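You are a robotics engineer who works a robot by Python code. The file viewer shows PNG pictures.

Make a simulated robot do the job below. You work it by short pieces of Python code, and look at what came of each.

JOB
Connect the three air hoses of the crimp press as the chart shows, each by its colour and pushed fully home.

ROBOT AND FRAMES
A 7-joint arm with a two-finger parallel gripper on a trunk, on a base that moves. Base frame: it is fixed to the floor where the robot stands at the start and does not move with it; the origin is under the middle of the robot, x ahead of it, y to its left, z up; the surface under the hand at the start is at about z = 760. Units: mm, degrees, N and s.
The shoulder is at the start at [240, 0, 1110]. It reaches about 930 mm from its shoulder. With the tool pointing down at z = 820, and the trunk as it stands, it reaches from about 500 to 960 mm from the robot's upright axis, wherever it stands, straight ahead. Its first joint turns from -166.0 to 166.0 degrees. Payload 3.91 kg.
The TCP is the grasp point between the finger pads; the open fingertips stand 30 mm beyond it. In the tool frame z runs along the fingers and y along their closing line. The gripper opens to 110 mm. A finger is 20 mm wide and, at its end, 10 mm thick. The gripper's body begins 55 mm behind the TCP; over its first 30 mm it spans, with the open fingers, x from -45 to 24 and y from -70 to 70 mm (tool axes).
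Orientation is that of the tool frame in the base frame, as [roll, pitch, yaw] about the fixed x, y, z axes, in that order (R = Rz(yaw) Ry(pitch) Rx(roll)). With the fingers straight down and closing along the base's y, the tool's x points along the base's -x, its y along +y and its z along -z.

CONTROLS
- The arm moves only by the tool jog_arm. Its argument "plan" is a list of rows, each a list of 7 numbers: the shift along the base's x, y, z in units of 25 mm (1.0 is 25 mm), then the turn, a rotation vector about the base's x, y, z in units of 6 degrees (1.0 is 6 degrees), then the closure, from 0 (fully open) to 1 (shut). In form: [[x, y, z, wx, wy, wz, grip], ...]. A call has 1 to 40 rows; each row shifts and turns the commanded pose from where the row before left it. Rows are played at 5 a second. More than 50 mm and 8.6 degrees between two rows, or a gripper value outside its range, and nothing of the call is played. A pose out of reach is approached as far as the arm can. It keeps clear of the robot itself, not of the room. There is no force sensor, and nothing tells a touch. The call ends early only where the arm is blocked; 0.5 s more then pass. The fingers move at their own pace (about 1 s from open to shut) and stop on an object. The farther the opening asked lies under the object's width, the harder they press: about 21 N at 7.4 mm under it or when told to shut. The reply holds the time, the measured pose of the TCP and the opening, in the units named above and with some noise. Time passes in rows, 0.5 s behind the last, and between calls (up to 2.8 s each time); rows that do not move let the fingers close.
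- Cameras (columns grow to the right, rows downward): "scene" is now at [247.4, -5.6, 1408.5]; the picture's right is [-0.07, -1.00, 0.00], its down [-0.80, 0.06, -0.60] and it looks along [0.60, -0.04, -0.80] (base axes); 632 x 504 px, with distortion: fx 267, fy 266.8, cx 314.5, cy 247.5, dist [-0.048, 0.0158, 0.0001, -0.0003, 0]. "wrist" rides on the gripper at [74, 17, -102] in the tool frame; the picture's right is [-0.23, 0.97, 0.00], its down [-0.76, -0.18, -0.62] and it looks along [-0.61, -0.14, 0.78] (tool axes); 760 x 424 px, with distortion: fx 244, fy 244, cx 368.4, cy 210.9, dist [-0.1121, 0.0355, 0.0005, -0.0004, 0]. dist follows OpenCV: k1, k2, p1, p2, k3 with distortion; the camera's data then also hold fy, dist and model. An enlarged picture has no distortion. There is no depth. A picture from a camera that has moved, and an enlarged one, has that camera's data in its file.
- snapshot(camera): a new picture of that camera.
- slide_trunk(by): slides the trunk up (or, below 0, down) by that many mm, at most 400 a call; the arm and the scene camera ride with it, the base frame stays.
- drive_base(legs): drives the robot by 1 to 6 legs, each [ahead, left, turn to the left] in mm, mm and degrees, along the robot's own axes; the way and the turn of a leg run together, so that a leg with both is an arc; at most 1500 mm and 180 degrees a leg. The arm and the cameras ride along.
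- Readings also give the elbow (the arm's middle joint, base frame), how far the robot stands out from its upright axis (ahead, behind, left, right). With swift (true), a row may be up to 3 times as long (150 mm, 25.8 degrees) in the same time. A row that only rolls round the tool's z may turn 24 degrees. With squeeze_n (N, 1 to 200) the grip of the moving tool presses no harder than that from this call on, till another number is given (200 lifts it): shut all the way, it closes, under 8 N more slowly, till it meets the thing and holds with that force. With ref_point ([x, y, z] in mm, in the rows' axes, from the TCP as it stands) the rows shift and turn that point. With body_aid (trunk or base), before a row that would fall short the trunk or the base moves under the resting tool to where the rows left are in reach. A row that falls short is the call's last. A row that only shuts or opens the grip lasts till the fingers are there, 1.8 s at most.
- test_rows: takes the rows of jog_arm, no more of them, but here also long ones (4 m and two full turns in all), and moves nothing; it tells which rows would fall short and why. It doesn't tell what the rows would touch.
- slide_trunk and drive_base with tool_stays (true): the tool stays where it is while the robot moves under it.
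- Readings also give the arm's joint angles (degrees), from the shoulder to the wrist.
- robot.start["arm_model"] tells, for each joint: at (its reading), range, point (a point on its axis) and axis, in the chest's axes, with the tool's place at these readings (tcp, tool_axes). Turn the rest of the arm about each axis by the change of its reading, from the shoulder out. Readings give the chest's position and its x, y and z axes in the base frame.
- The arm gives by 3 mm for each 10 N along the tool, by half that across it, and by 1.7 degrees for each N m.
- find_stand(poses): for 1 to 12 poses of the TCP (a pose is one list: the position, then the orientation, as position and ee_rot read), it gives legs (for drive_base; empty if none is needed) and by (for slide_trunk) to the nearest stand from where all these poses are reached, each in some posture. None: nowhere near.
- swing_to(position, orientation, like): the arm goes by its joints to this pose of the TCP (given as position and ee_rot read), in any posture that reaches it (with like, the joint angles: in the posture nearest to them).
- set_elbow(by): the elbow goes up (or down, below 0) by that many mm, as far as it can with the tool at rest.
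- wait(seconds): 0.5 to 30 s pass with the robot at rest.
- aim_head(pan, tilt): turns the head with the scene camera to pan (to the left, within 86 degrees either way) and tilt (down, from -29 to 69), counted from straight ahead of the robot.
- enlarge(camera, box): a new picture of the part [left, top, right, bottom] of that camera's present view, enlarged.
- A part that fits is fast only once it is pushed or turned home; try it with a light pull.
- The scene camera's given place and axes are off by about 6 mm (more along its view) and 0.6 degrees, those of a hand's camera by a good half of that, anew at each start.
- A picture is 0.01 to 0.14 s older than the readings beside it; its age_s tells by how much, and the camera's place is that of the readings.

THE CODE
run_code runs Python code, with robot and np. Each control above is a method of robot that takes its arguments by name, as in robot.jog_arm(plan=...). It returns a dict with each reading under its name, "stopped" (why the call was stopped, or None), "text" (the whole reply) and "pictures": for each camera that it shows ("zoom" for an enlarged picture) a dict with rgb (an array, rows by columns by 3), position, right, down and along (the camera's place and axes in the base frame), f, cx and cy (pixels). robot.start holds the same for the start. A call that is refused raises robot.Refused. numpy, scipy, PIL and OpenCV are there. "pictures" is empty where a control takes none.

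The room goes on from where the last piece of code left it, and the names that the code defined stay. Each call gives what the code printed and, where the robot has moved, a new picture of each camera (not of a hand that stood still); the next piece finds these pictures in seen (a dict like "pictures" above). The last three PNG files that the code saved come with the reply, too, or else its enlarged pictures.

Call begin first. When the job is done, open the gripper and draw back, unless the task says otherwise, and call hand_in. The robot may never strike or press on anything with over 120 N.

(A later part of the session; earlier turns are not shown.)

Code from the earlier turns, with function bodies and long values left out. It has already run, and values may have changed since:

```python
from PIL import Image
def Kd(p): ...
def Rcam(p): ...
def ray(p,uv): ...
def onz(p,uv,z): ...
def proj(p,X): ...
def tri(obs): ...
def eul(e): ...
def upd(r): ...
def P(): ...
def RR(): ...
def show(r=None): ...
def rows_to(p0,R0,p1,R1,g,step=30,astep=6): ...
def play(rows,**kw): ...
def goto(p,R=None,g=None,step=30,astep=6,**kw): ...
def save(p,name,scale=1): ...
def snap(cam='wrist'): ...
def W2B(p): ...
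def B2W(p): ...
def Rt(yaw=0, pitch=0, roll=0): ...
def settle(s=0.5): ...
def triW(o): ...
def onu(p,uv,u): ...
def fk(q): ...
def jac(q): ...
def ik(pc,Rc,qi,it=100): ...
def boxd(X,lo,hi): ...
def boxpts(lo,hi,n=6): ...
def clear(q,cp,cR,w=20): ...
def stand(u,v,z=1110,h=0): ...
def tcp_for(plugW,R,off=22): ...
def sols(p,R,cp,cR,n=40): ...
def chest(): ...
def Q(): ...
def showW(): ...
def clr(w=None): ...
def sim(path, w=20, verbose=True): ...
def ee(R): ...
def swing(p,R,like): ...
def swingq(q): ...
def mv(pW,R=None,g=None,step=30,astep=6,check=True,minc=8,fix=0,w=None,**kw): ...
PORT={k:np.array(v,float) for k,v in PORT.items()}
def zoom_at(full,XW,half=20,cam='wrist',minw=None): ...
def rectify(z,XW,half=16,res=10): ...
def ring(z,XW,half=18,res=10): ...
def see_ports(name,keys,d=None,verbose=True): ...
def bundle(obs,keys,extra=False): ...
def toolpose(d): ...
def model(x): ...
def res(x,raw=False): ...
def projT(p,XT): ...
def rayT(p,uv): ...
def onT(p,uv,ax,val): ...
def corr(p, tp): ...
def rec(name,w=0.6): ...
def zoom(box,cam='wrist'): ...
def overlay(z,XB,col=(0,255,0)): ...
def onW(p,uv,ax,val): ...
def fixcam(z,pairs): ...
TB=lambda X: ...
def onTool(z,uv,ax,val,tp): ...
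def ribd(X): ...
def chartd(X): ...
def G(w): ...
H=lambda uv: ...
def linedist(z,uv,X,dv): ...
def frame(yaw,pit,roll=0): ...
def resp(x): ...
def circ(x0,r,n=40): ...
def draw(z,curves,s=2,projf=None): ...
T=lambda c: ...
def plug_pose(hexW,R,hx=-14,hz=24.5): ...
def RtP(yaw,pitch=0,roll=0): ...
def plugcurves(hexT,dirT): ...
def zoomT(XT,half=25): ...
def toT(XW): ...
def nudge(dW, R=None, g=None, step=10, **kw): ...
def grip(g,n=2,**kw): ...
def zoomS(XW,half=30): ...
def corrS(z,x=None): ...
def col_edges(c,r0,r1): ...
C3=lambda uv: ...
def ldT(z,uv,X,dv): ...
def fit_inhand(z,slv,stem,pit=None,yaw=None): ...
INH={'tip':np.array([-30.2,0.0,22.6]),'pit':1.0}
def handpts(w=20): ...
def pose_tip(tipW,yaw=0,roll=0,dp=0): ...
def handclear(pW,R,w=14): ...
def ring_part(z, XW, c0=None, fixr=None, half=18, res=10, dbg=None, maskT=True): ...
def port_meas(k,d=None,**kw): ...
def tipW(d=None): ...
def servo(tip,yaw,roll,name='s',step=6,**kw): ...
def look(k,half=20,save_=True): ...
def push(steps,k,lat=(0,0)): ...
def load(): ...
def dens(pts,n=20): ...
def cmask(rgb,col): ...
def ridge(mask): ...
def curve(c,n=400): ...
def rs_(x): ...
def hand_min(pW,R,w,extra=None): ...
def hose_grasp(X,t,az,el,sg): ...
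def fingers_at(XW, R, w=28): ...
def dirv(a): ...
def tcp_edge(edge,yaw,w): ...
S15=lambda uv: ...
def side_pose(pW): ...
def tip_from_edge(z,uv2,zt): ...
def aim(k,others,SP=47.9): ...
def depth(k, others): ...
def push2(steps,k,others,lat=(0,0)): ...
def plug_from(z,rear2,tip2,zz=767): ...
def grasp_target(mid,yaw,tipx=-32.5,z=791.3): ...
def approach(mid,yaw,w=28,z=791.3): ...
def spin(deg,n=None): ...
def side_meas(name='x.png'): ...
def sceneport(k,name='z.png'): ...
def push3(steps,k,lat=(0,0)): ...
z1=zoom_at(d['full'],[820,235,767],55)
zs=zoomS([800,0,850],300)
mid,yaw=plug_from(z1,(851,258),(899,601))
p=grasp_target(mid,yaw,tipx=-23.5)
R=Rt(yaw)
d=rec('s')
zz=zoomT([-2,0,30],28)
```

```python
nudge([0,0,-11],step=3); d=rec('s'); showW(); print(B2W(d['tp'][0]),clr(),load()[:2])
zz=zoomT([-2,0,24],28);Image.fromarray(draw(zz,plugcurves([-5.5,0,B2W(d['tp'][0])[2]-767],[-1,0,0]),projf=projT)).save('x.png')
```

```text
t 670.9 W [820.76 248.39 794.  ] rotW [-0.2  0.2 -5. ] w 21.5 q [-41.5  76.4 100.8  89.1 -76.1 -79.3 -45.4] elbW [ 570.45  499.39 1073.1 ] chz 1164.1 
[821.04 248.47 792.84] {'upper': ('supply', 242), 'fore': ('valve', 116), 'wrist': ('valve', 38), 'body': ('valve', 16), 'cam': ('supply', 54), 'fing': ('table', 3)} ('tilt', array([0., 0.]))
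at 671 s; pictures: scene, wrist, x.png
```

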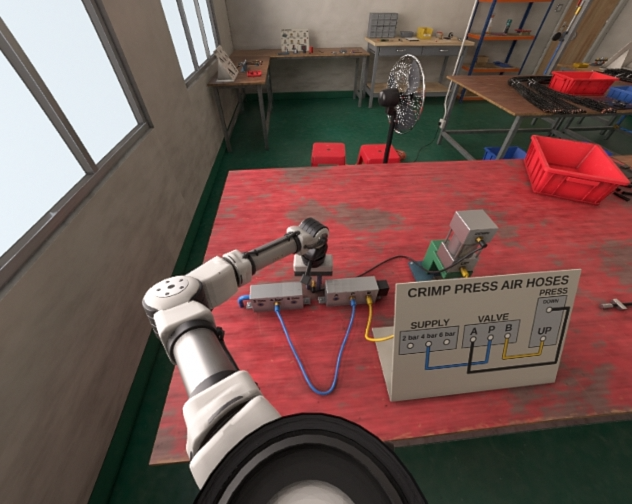

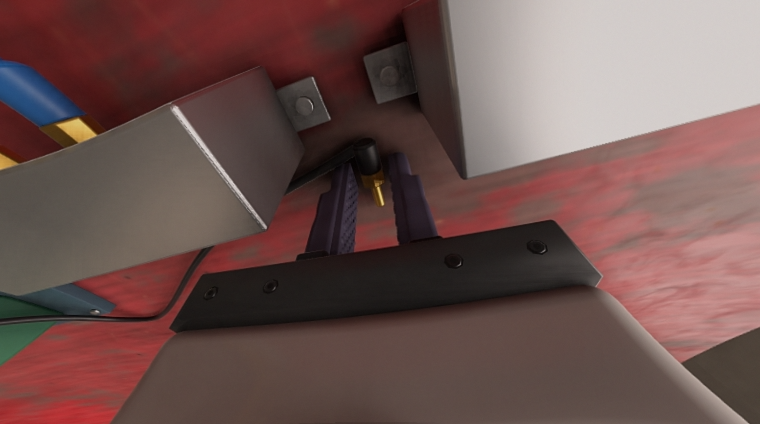

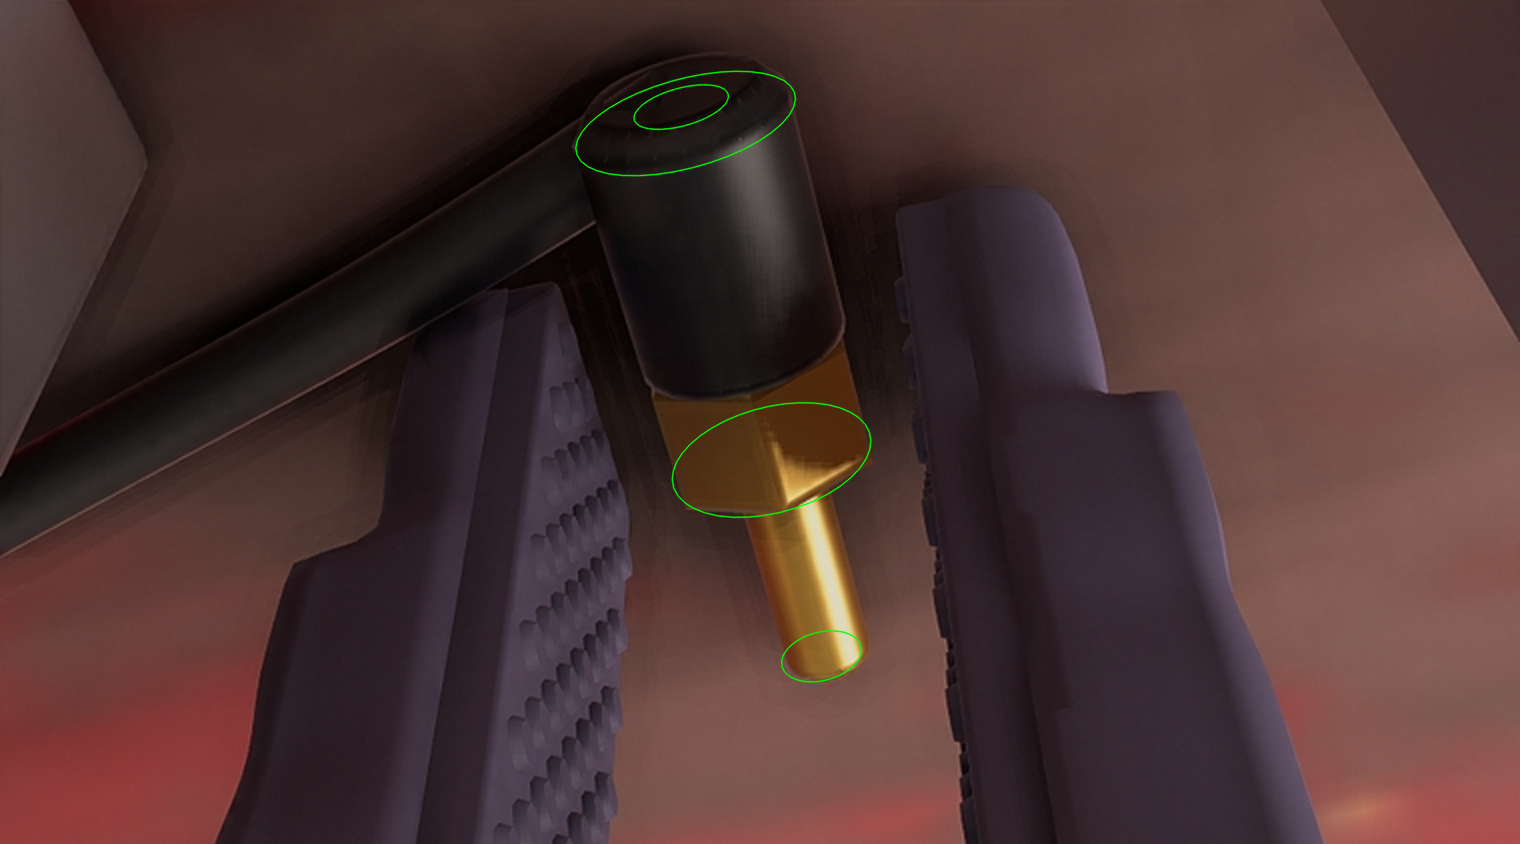

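```python
nudge([0,0.4,-1.3],step=2); grip(1.0,4,squeeze_n=200); showW()
nudge([10,0,10],step=4)
mv([880,275,803],Rt(75),step=6,astep=4,minc=5); d=rec('s'); showW(); print(B2W(d['tp'][0]))
nudge([0,0,791.8-B2W(d['tp'][0])[2]],step=3); d=rec('s'); showW(); print(B2W(d['tp'][0]),load()[:2])
zz=zoomT([-2,0,24],28);Image.fromarray(draw(zz,plugcurves([-5.5,0,B2W(d['tp'][0])[2]-767],[-1,0,0]),projf=projT)).save('x.png')
```

```text
t 672.8 W [821.22 250.54 791.4 ] rotW [-0.   0.2 -5. ] w 14.0 q [-41.4  76.3 100.7  88.7 -76.2 -79.5 -45.1] elbW [ 569.7   494.84 1072.4 ] chz 1164.1 
t 679.5 W [877.64 276.32 805.3 ] rotW [ 0.1  0.1 74.6] w 13.5 q [ -37.5   73.8   93.1   75.1  -75.1  -83.  -113.9] elbW [ 582.14  475.73 1063.1 ] chz 1164.4 
[878.81 275.59 804.58]
t 681.6 W [878.99 275.07 791.8 ] rotW [ 0.   0.  75.1] w 13.5 q [ -37.1   72.6   93.3   74.   -74.2  -82.2 -113.8] elbW [ 582.11  470.26 1056.3 ] chz 1164.4 
[879.08 275.22 791.34] ('tilt', array([-2.2,  0.3]))
at 682 s; pictures: scene, wrist, x.png
```

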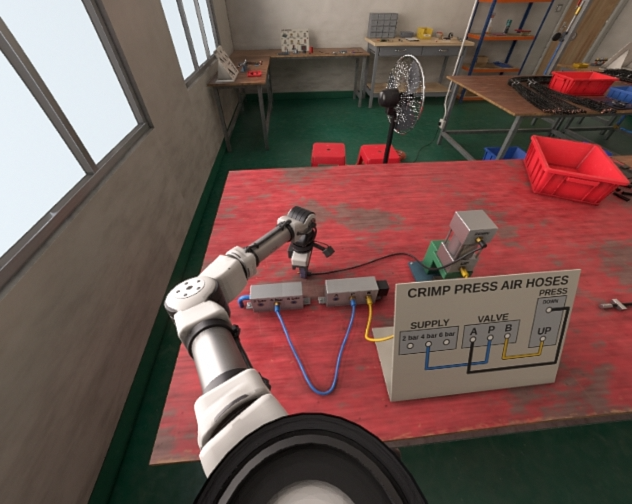

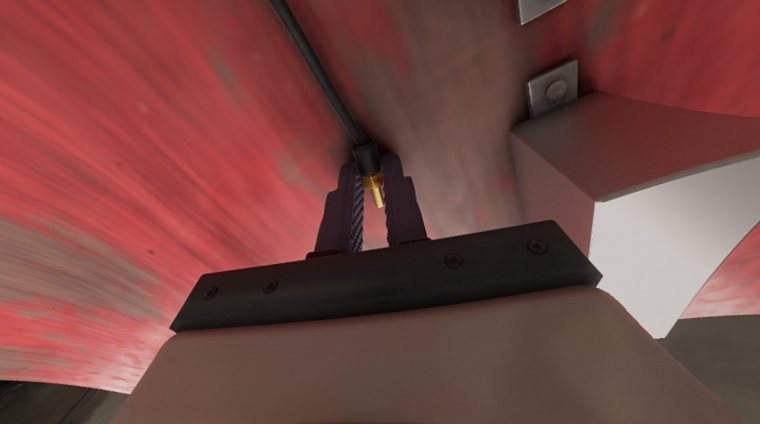

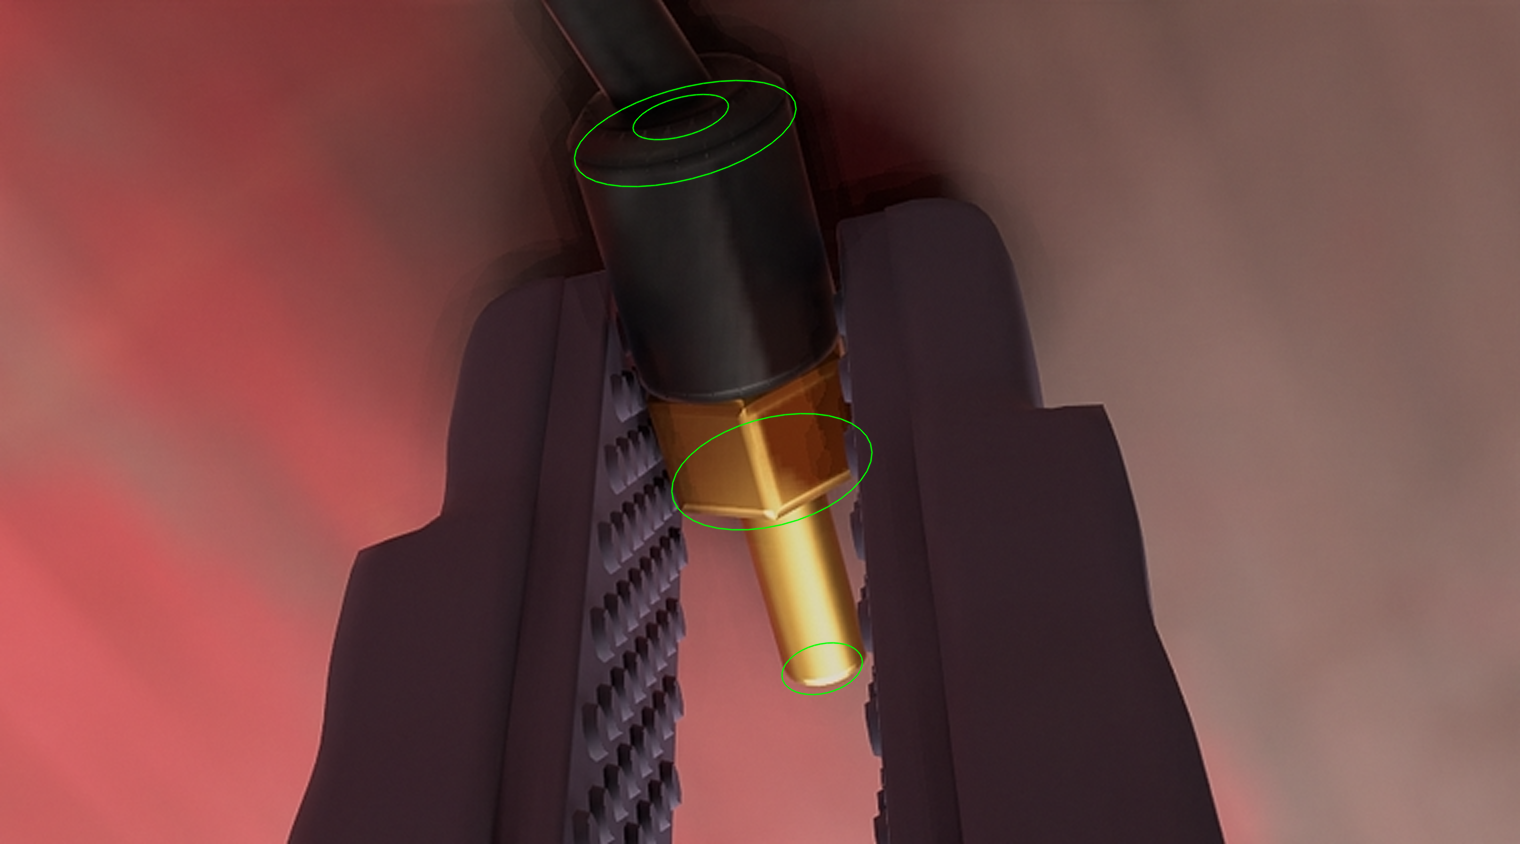

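```python
grip(G(19),4); nudge(list(-dirv(75)[:2]*9.3)+[0.3],step=3); d=rec('s'); showW(); print(B2W(d['tp'][0]),load()[:2])
zz=zoomT([-8,0,24],25);Image.fromarray(draw(zz,plugcurves([-14.5,0,B2W(d['tp'][0])[2]-767],[-1,0,0]),projf=projT)).save('x.png')
```

```text
t 684.5 W [876.93 266.11 790.6 ] rotW [ 0.   0.  75.1] w 19.0 q [ -36.5   72.4   93.2   74.5  -73.9  -82.3 -114.9] elbW [ 578.03  467.27 1054.  ] chz 1164.4 
[877.56 265.95 790.34] ('tilt', array([0., 0.]))
at 684 s; pictures: scene, wrist, x.png
```

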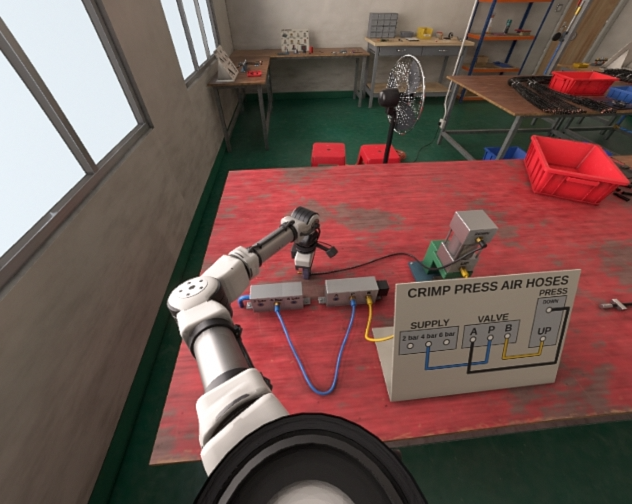

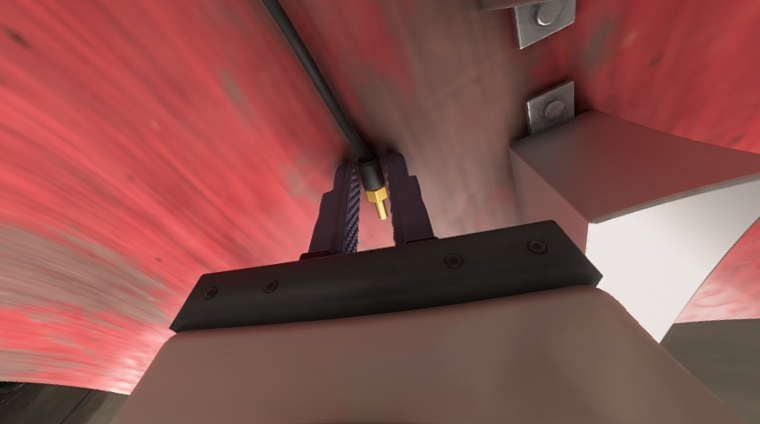

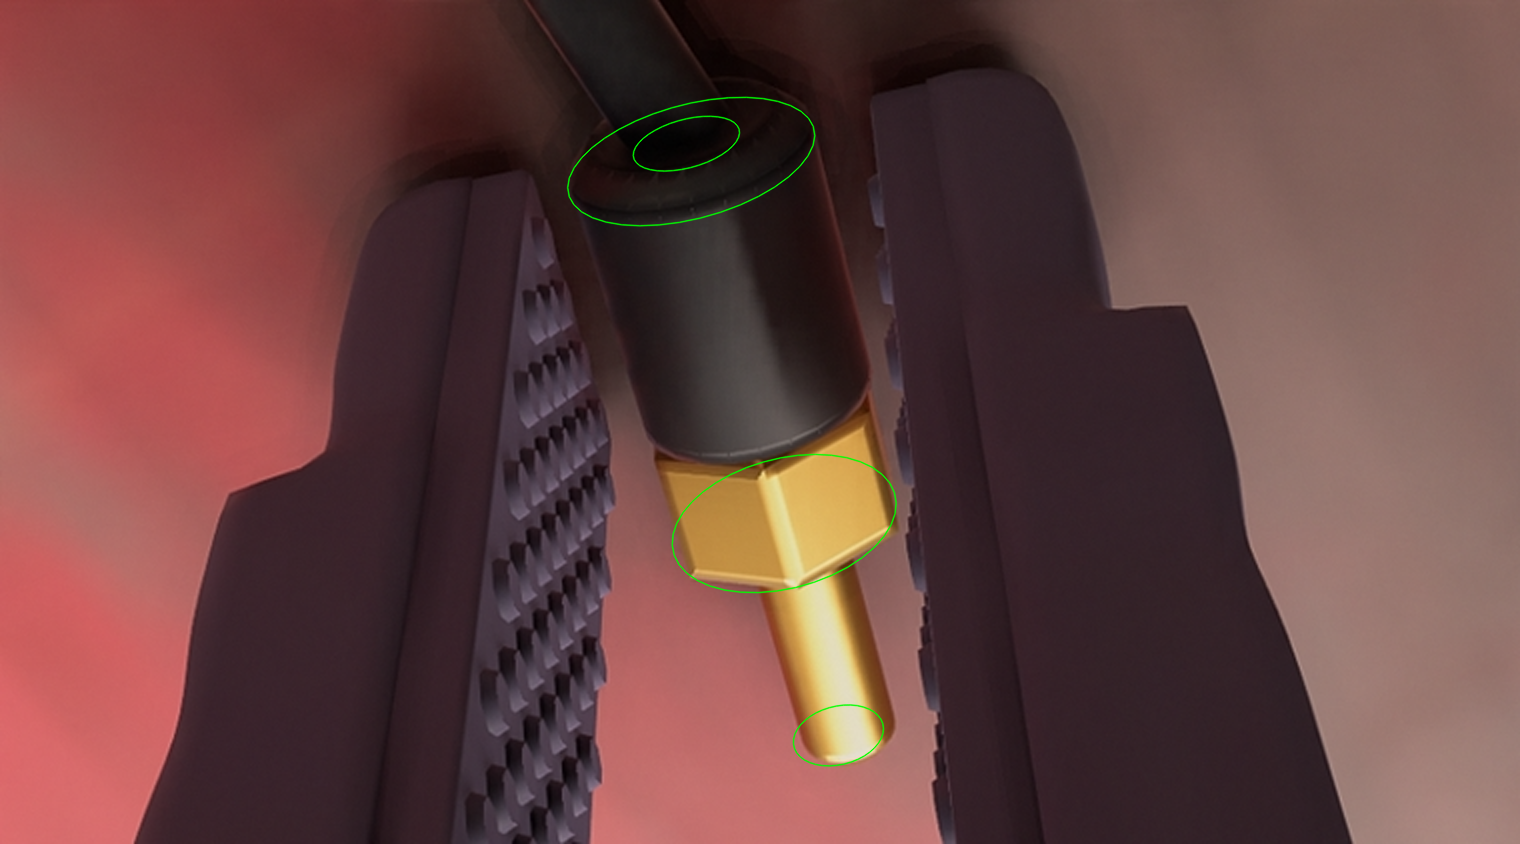

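```python
nudge([0,0,0.5],step=2); grip(1.0,4,squeeze_n=200); showW()
nudge([0,0,50],step=8)
pW=[860,270,920]; y_,r_=side_pose(pW); print(y_,r_)
mv(pW,Rt(y_,0,r_),step=10,astep=5); d=rec('s',0.8); showW()
im=side_meas('x.png'); zg=zoomT([-8,0,24],25); save(zg,'y.png',2)
```

```text
t 686.3 W [875.7  266.03 791.  ] rotW [ 0.   0.  75.1] w 13.9 q [ -36.6   72.3   93.3   74.8  -73.8  -82.4 -115.1] elbW [ 579.77  470.03 1051.4 ] chz 1164.4 
71.08893863833856 3.323595034819543
t 691.3 W [859.08 270.67 919.1 ] rotW [-0.1   3.4  71.11] w 13.9 q [ -38.8   82.6   86.1   82.7  -83.5  -96.1 -114.8] elbW [ 585.09  490.75 1110.2 ] chz 1154.3
at 691 s; pictures: scene, wrist, x.png, y.png
```

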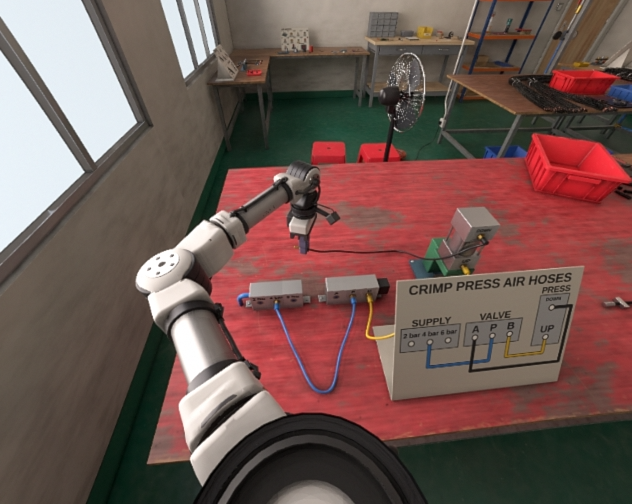

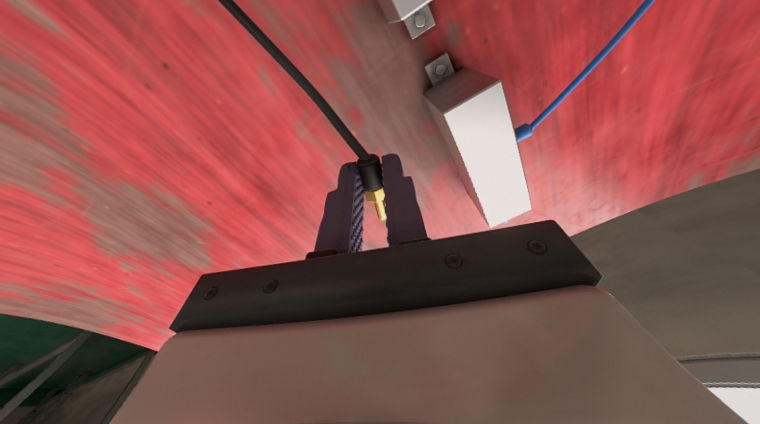

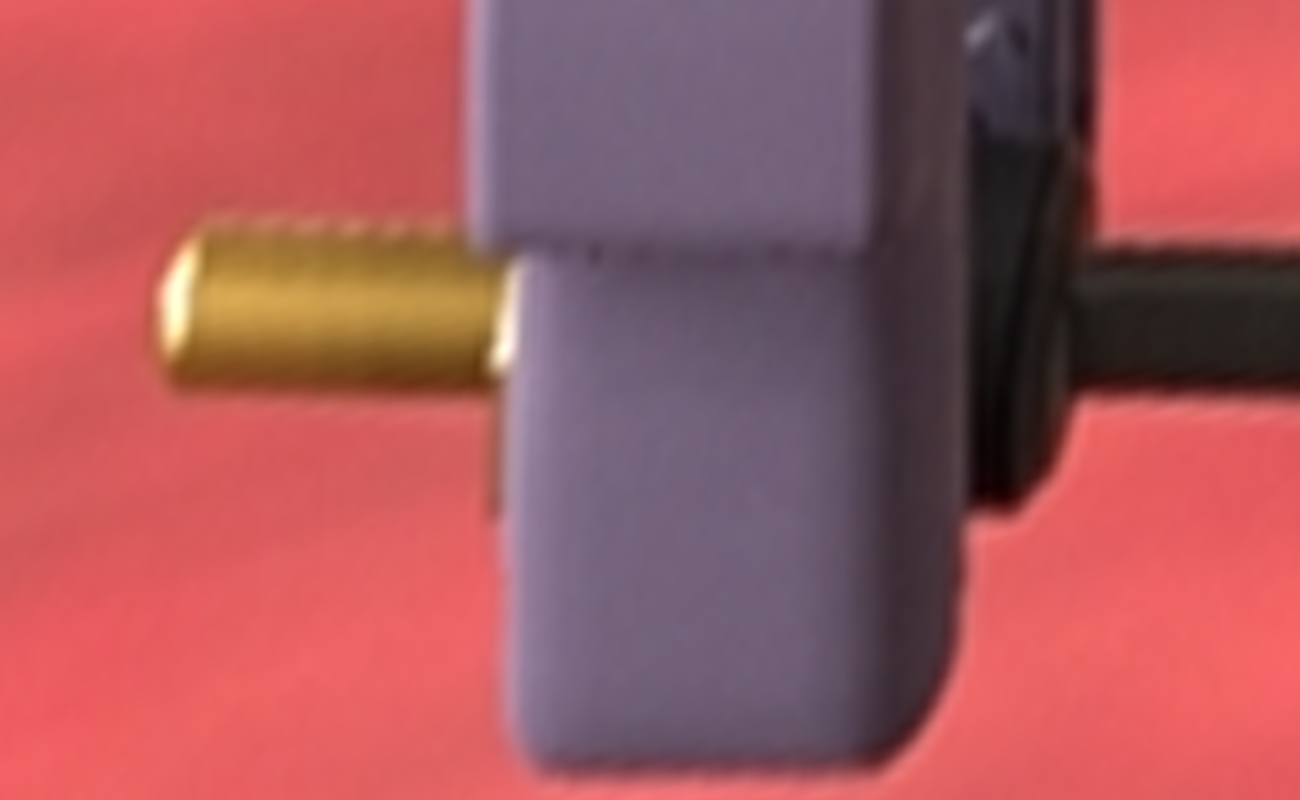

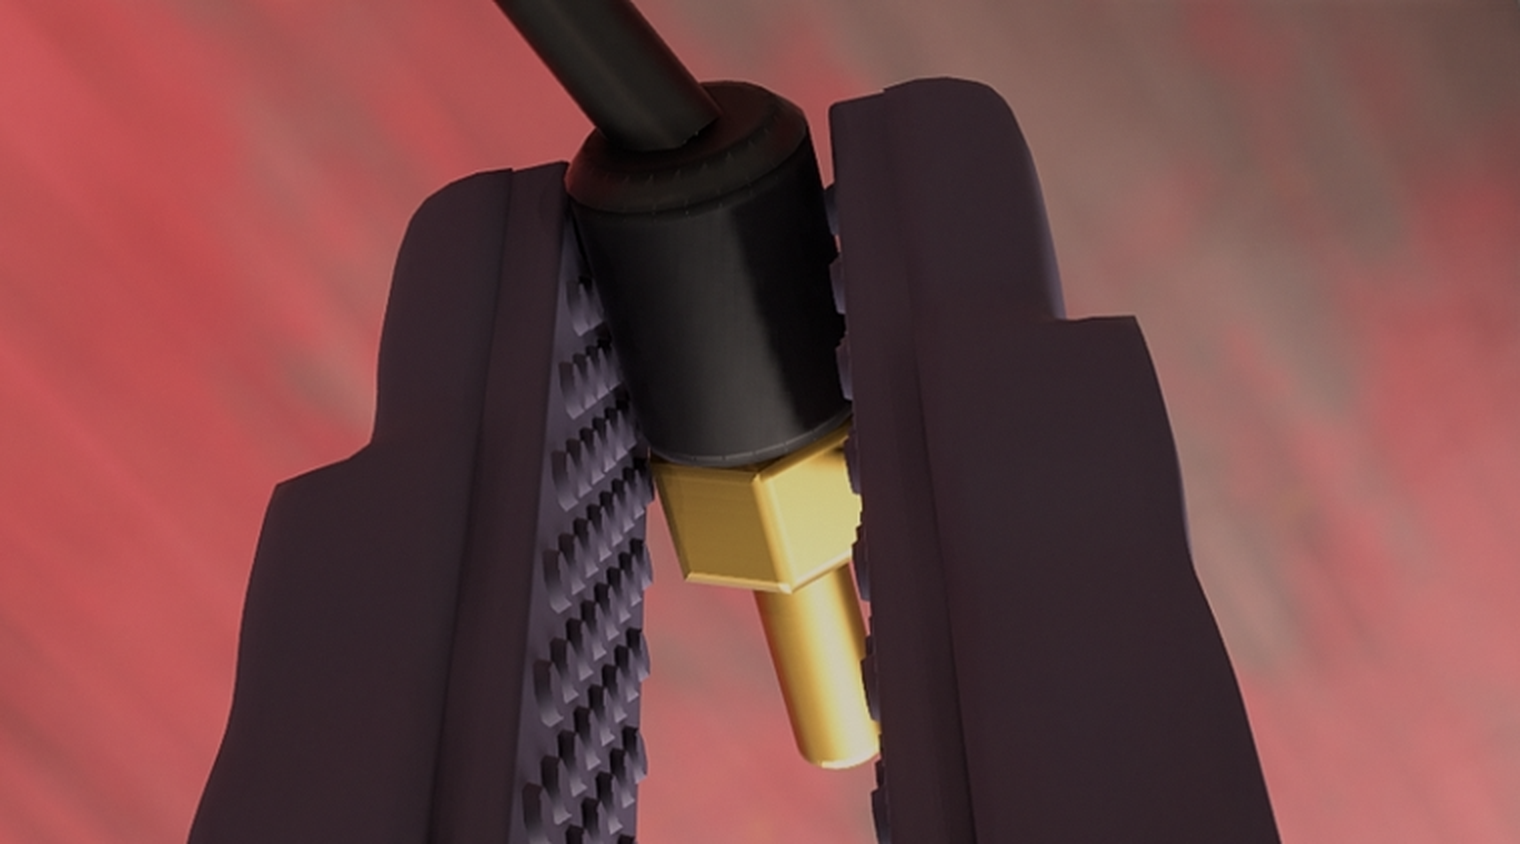

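```python
tip,dy=tip_from_edge(zg,(841,768),22.9); print(tip,dy)
tip[1]=0.45; INH['tip']=tip; INH['pit']=1.3
path=[([800,380,1050],Rt(60,5)),([720,420,1130],Rt(45,15)),([630,420,1110],Rt(35,18)),([610,380,1000],Rt(35,5))]
for i in range(len(path)): print(sim([(W2B(p),R) for p,R in path[:i+1]],14,False)[::2])
mv(*path[0],step=10,astep=4); mv(*path[1],step=8,astep=4); d=rec('s',0.8); showW(); print(load()[:2])
zs=zoomS([760,100,900],300); save(zs,'x.png',2)
```

```text
[-32.78   0.    22.9 ] 0.6222304584270066
(True, array([ -57.2 ,   91.93,   77.1 ,   99.06,  -89.  , -103.47, -101.61]))
(True, array([ -70.82,   97.32,   67.31,  115.67,  -91.37, -107.3 ,  -89.44]))
(True, array([ -83.12,   92.44,   62.63,  134.79,  -92.93, -106.6 ,  -85.29]))
(True, array([ -81.46,   83.82,   78.04,  138.03,  -89.65, -102.68,  -90.53]))
t 700.2 W [ 721.39  419.51 1129.7 ] rotW [-15.    -0.19  45.15] w 13.9 q [ -73.5  103.4   71.1  115.8  -95.3 -100.4  -89.1] elbW [ 417.04  616.39 1250.  ] chz 1156.0 
('tilt', array([0., 0.]))
at 700 s; pictures: scene, wrist, x.png
```

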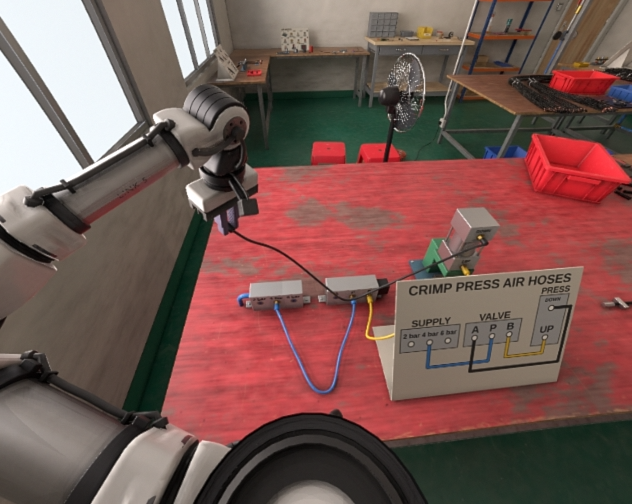

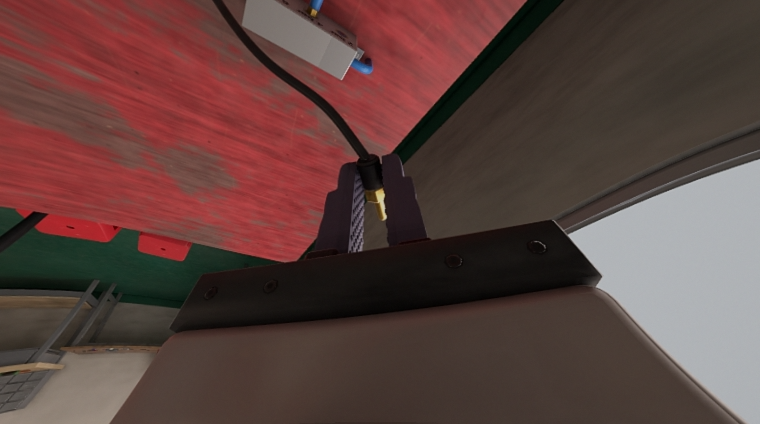

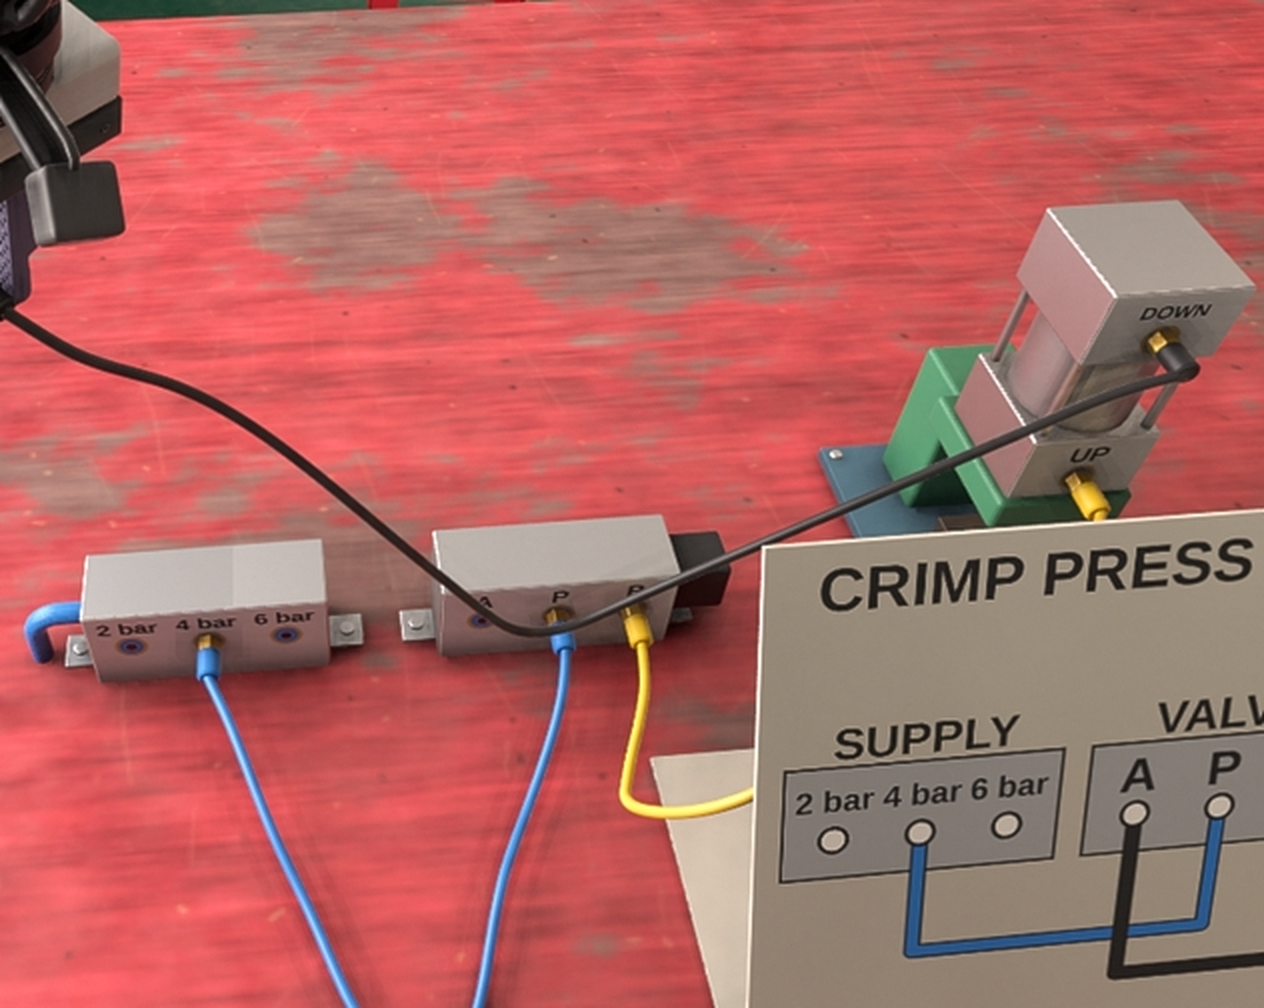

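```python
mv([640,400,1030],Rt(35,5),step=8,astep=4); d=rec('s'); showW()
mv([640,330,930],Rt(25,0),step=8,astep=4); d=rec('s',0.8); showW(); print(load()[:2])
zs=zoomS([680,80,850],300); save(zs,'x.png',2)
```

```text
t 704.8 W [ 639.19  401.41 1029.9 ] rotW [-5.    0.1  34.91] w 13.9 q [-81.9  94.3  77.1 130.9 -96.8 -96.6 -84.7] elbW [ 372.18  644.21 1182.5 ] chz 1148.9 
t 709.2 W [640.51 329.58 929.2 ] rotW [ 0.  -0.3 25.1] w 13.9 q [-72.3  86.8  91.3 132.1 -86.8 -91.  -85.1] elbW [ 427.76  628.45 1128.3 ] chz 1149.9 
('tilt', array([0., 0.]))
at 709 s; pictures: scene, wrist, x.png
```

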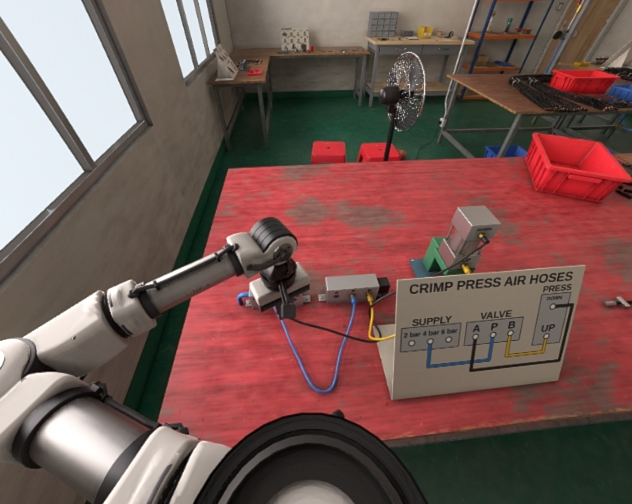

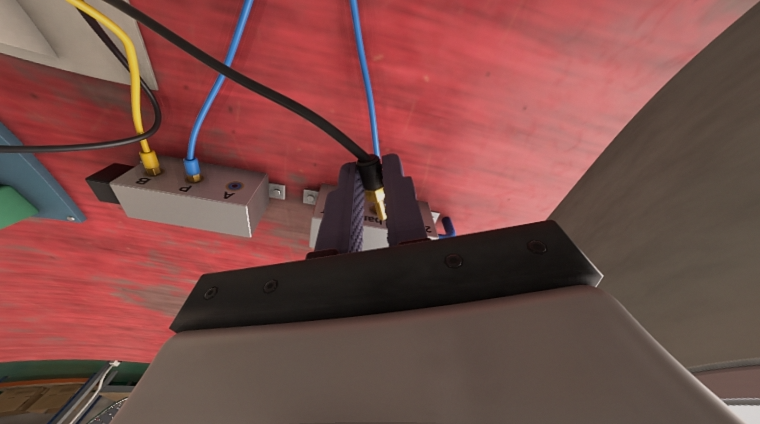

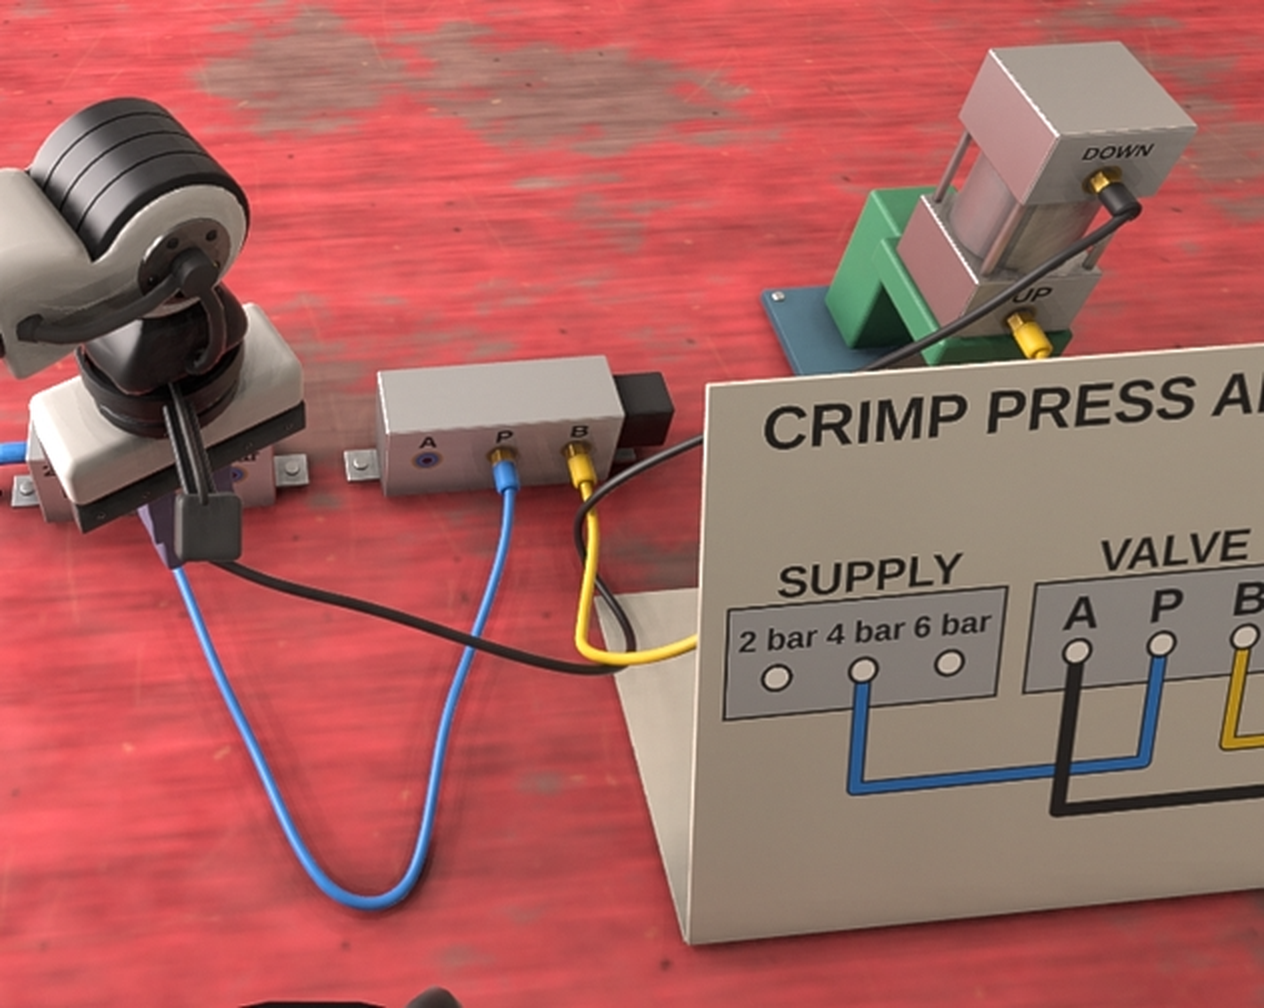

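```python
mv([640,400,1030],Rt(35,5),step=8,astep=4)
mv([670,380,1140],Rt(30,18),step=8,astep=4); d=rec('s',0.8); showW()
zs=zoomS([680,80,850],300); save(zs,'y.png',2)
mv([670,250,1130],Rt(25,15),step=8,astep=4); d=rec('s',0.8); showW()
zs=zoomS([680,80,850],300); save(zs,'x.png',2)
```

```text
t 717.3 W [ 672.23  381.25 1140.8 ] rotW [-17.9   -0.1   29.87] w 13.9 q [-76.5 103.7  64.3 126.8 -98.7 -99.6 -83. ] elbW [ 396.38  624.15 1251.  ] chz 1149.4 
t 721.9 W [ 669.46  250.54 1131.  ] rotW [-15.5    0.1   25.43] w 13.9 q [ -58.2  108.9   68.   126.9 -102.9  -97.5  -97.6] elbW [ 492.58  561.98 1280.6 ] chz 1149.4
at 722 s; pictures: scene, wrist, y.png, x.png
```

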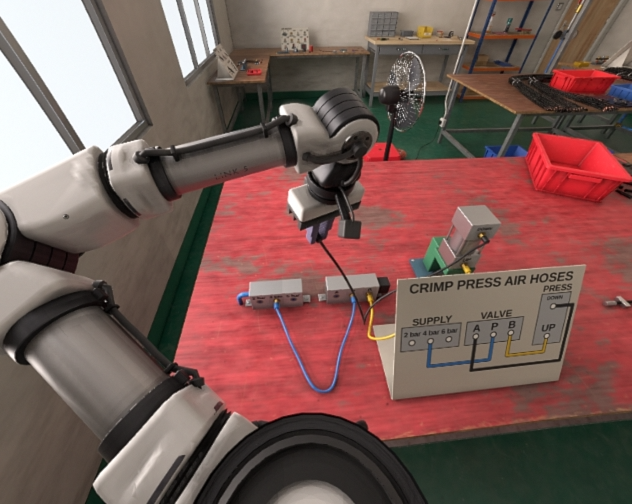

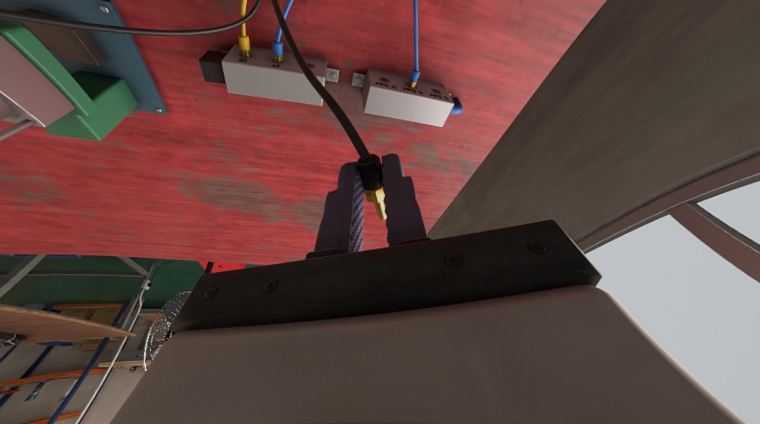

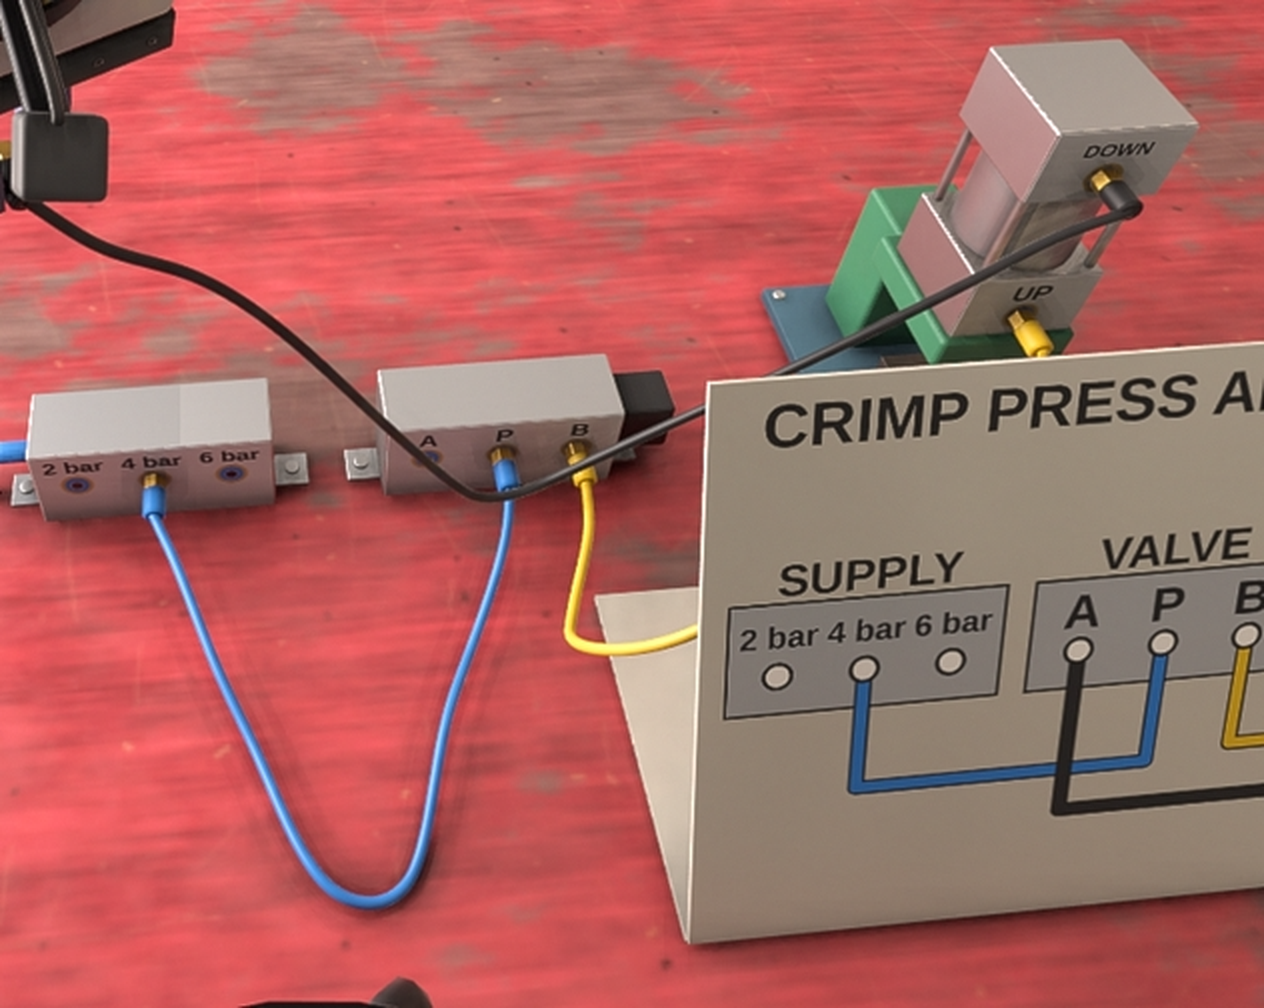

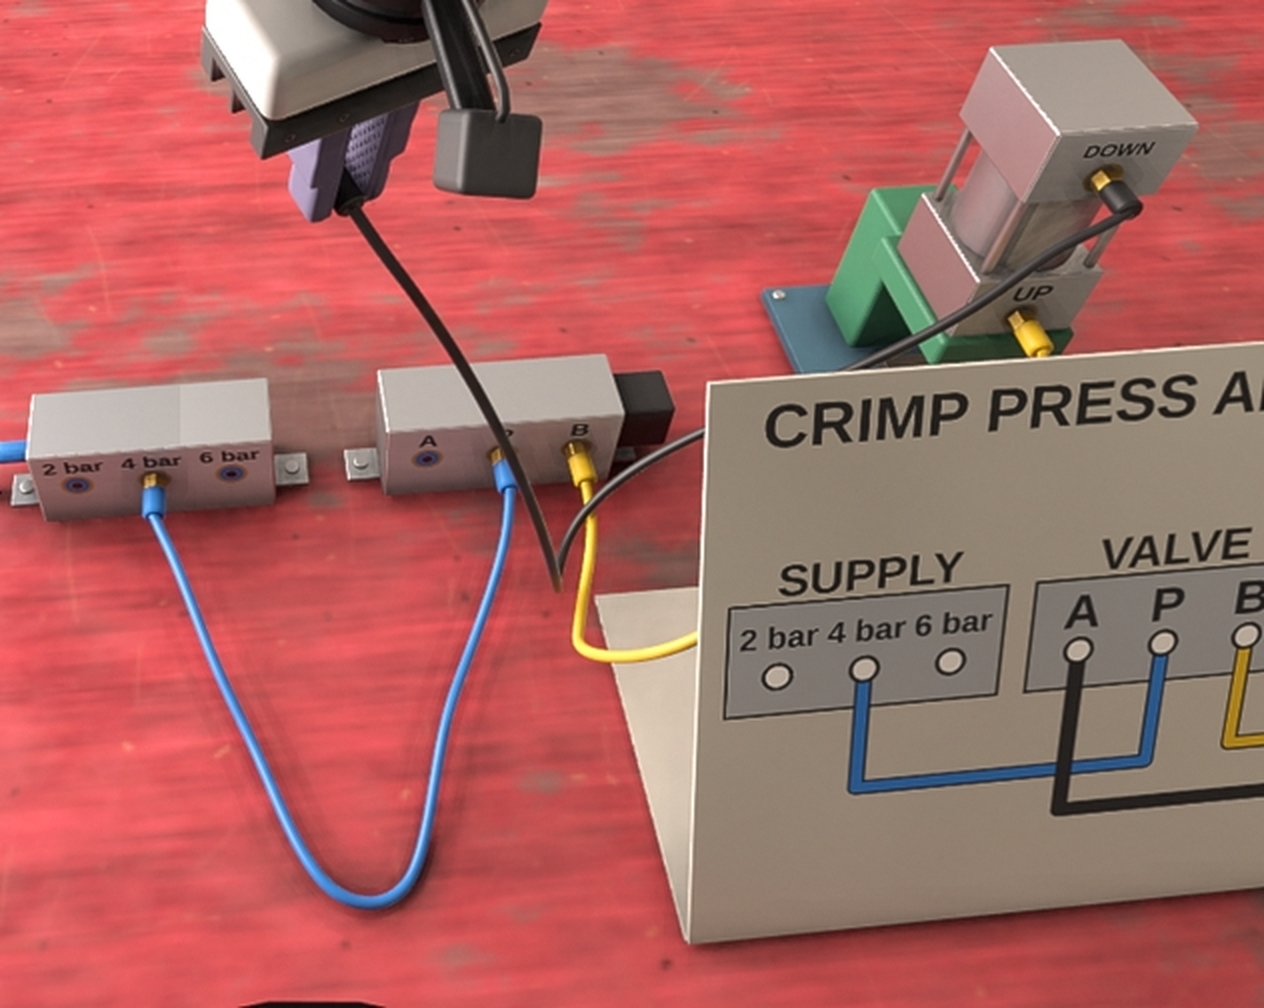

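```python
path=[([700,250,1215],Rt(15,28)),([705,60,1215],Rt(10,25)),([705,60,1110],Rt(10,10)),([700,170,1040],Rt(10,5))]
for i in range(len(path)): print(sim([(W2B(p),R) for p,R in path[:i+1]],14,False))
mv(*path[0],step=10,astep=4); mv(*path[1],step=8,astep=4); settle(1.0); mv(*path[2],step=8,astep=4); d=rec('s',0.8); showW()
zs=zoomS([680,80,850],300); save(zs,'x.png',2)
```

```text
(True, {'upper': ('table', 348), 'fore': ('chart', 293), 'wrist': ('chart', 228), 'body': ('chart', 193), 'cam': ('chart', 222), 'fing': ('chart', 179), 'plug': ('chart', 207)}, array([-58.54, 113.23,  59.49, 121.91, -97.94, -98.85, -83.6 ]))
(True, {'upper': ('chart', 330), 'fore': ('chart', 293), 'wrist': ('chart', 228), 'body': ('chart', 193), 'cam': ('chart', 222), 'fing': ('chart', 179), 'plug': ('chart', 203)}, array([ -27.24,  121.97,   72.88,  106.68, -100.48,  -97.15,  -93.49]))
(True, {'upper': ('chart', 309), 'fore': ('chart', 232), 'wrist': ('chart', 162), 'body': ('chart', 143), 'cam': ('chart', 164), 'fing': ('chart', 92), 'plug': ('chart', 118)}, array([ -26.2 ,  111.17,   80.5 ,  107.76, -103.04,  -92.75,  -93.56]))
(True, {'upper': ('chart', 309), 'fore': ('chart', 184), 'wrist': ('chart', 115), 'body': ('chart', 91), 'cam': ('chart', 116), 'fing': ('chart', 77), 'plug': ('chart', 102)}, array([ -43.76,  103.53,   82.98,  118.73, -100.22,  -89.17,  -86.  ]))
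t 734.5 W [ 704.37   59.05 1110.8 ] rotW [-9.9   0.39 10.07] w 13.9 q [-24.4 104.9  76.  107.5 -98.7 -99.7 -95.1] elbW [ 615.37  403.95 1246.4 ] chz 1149.0
at 734 s; pictures: scene, wrist, x.png
```

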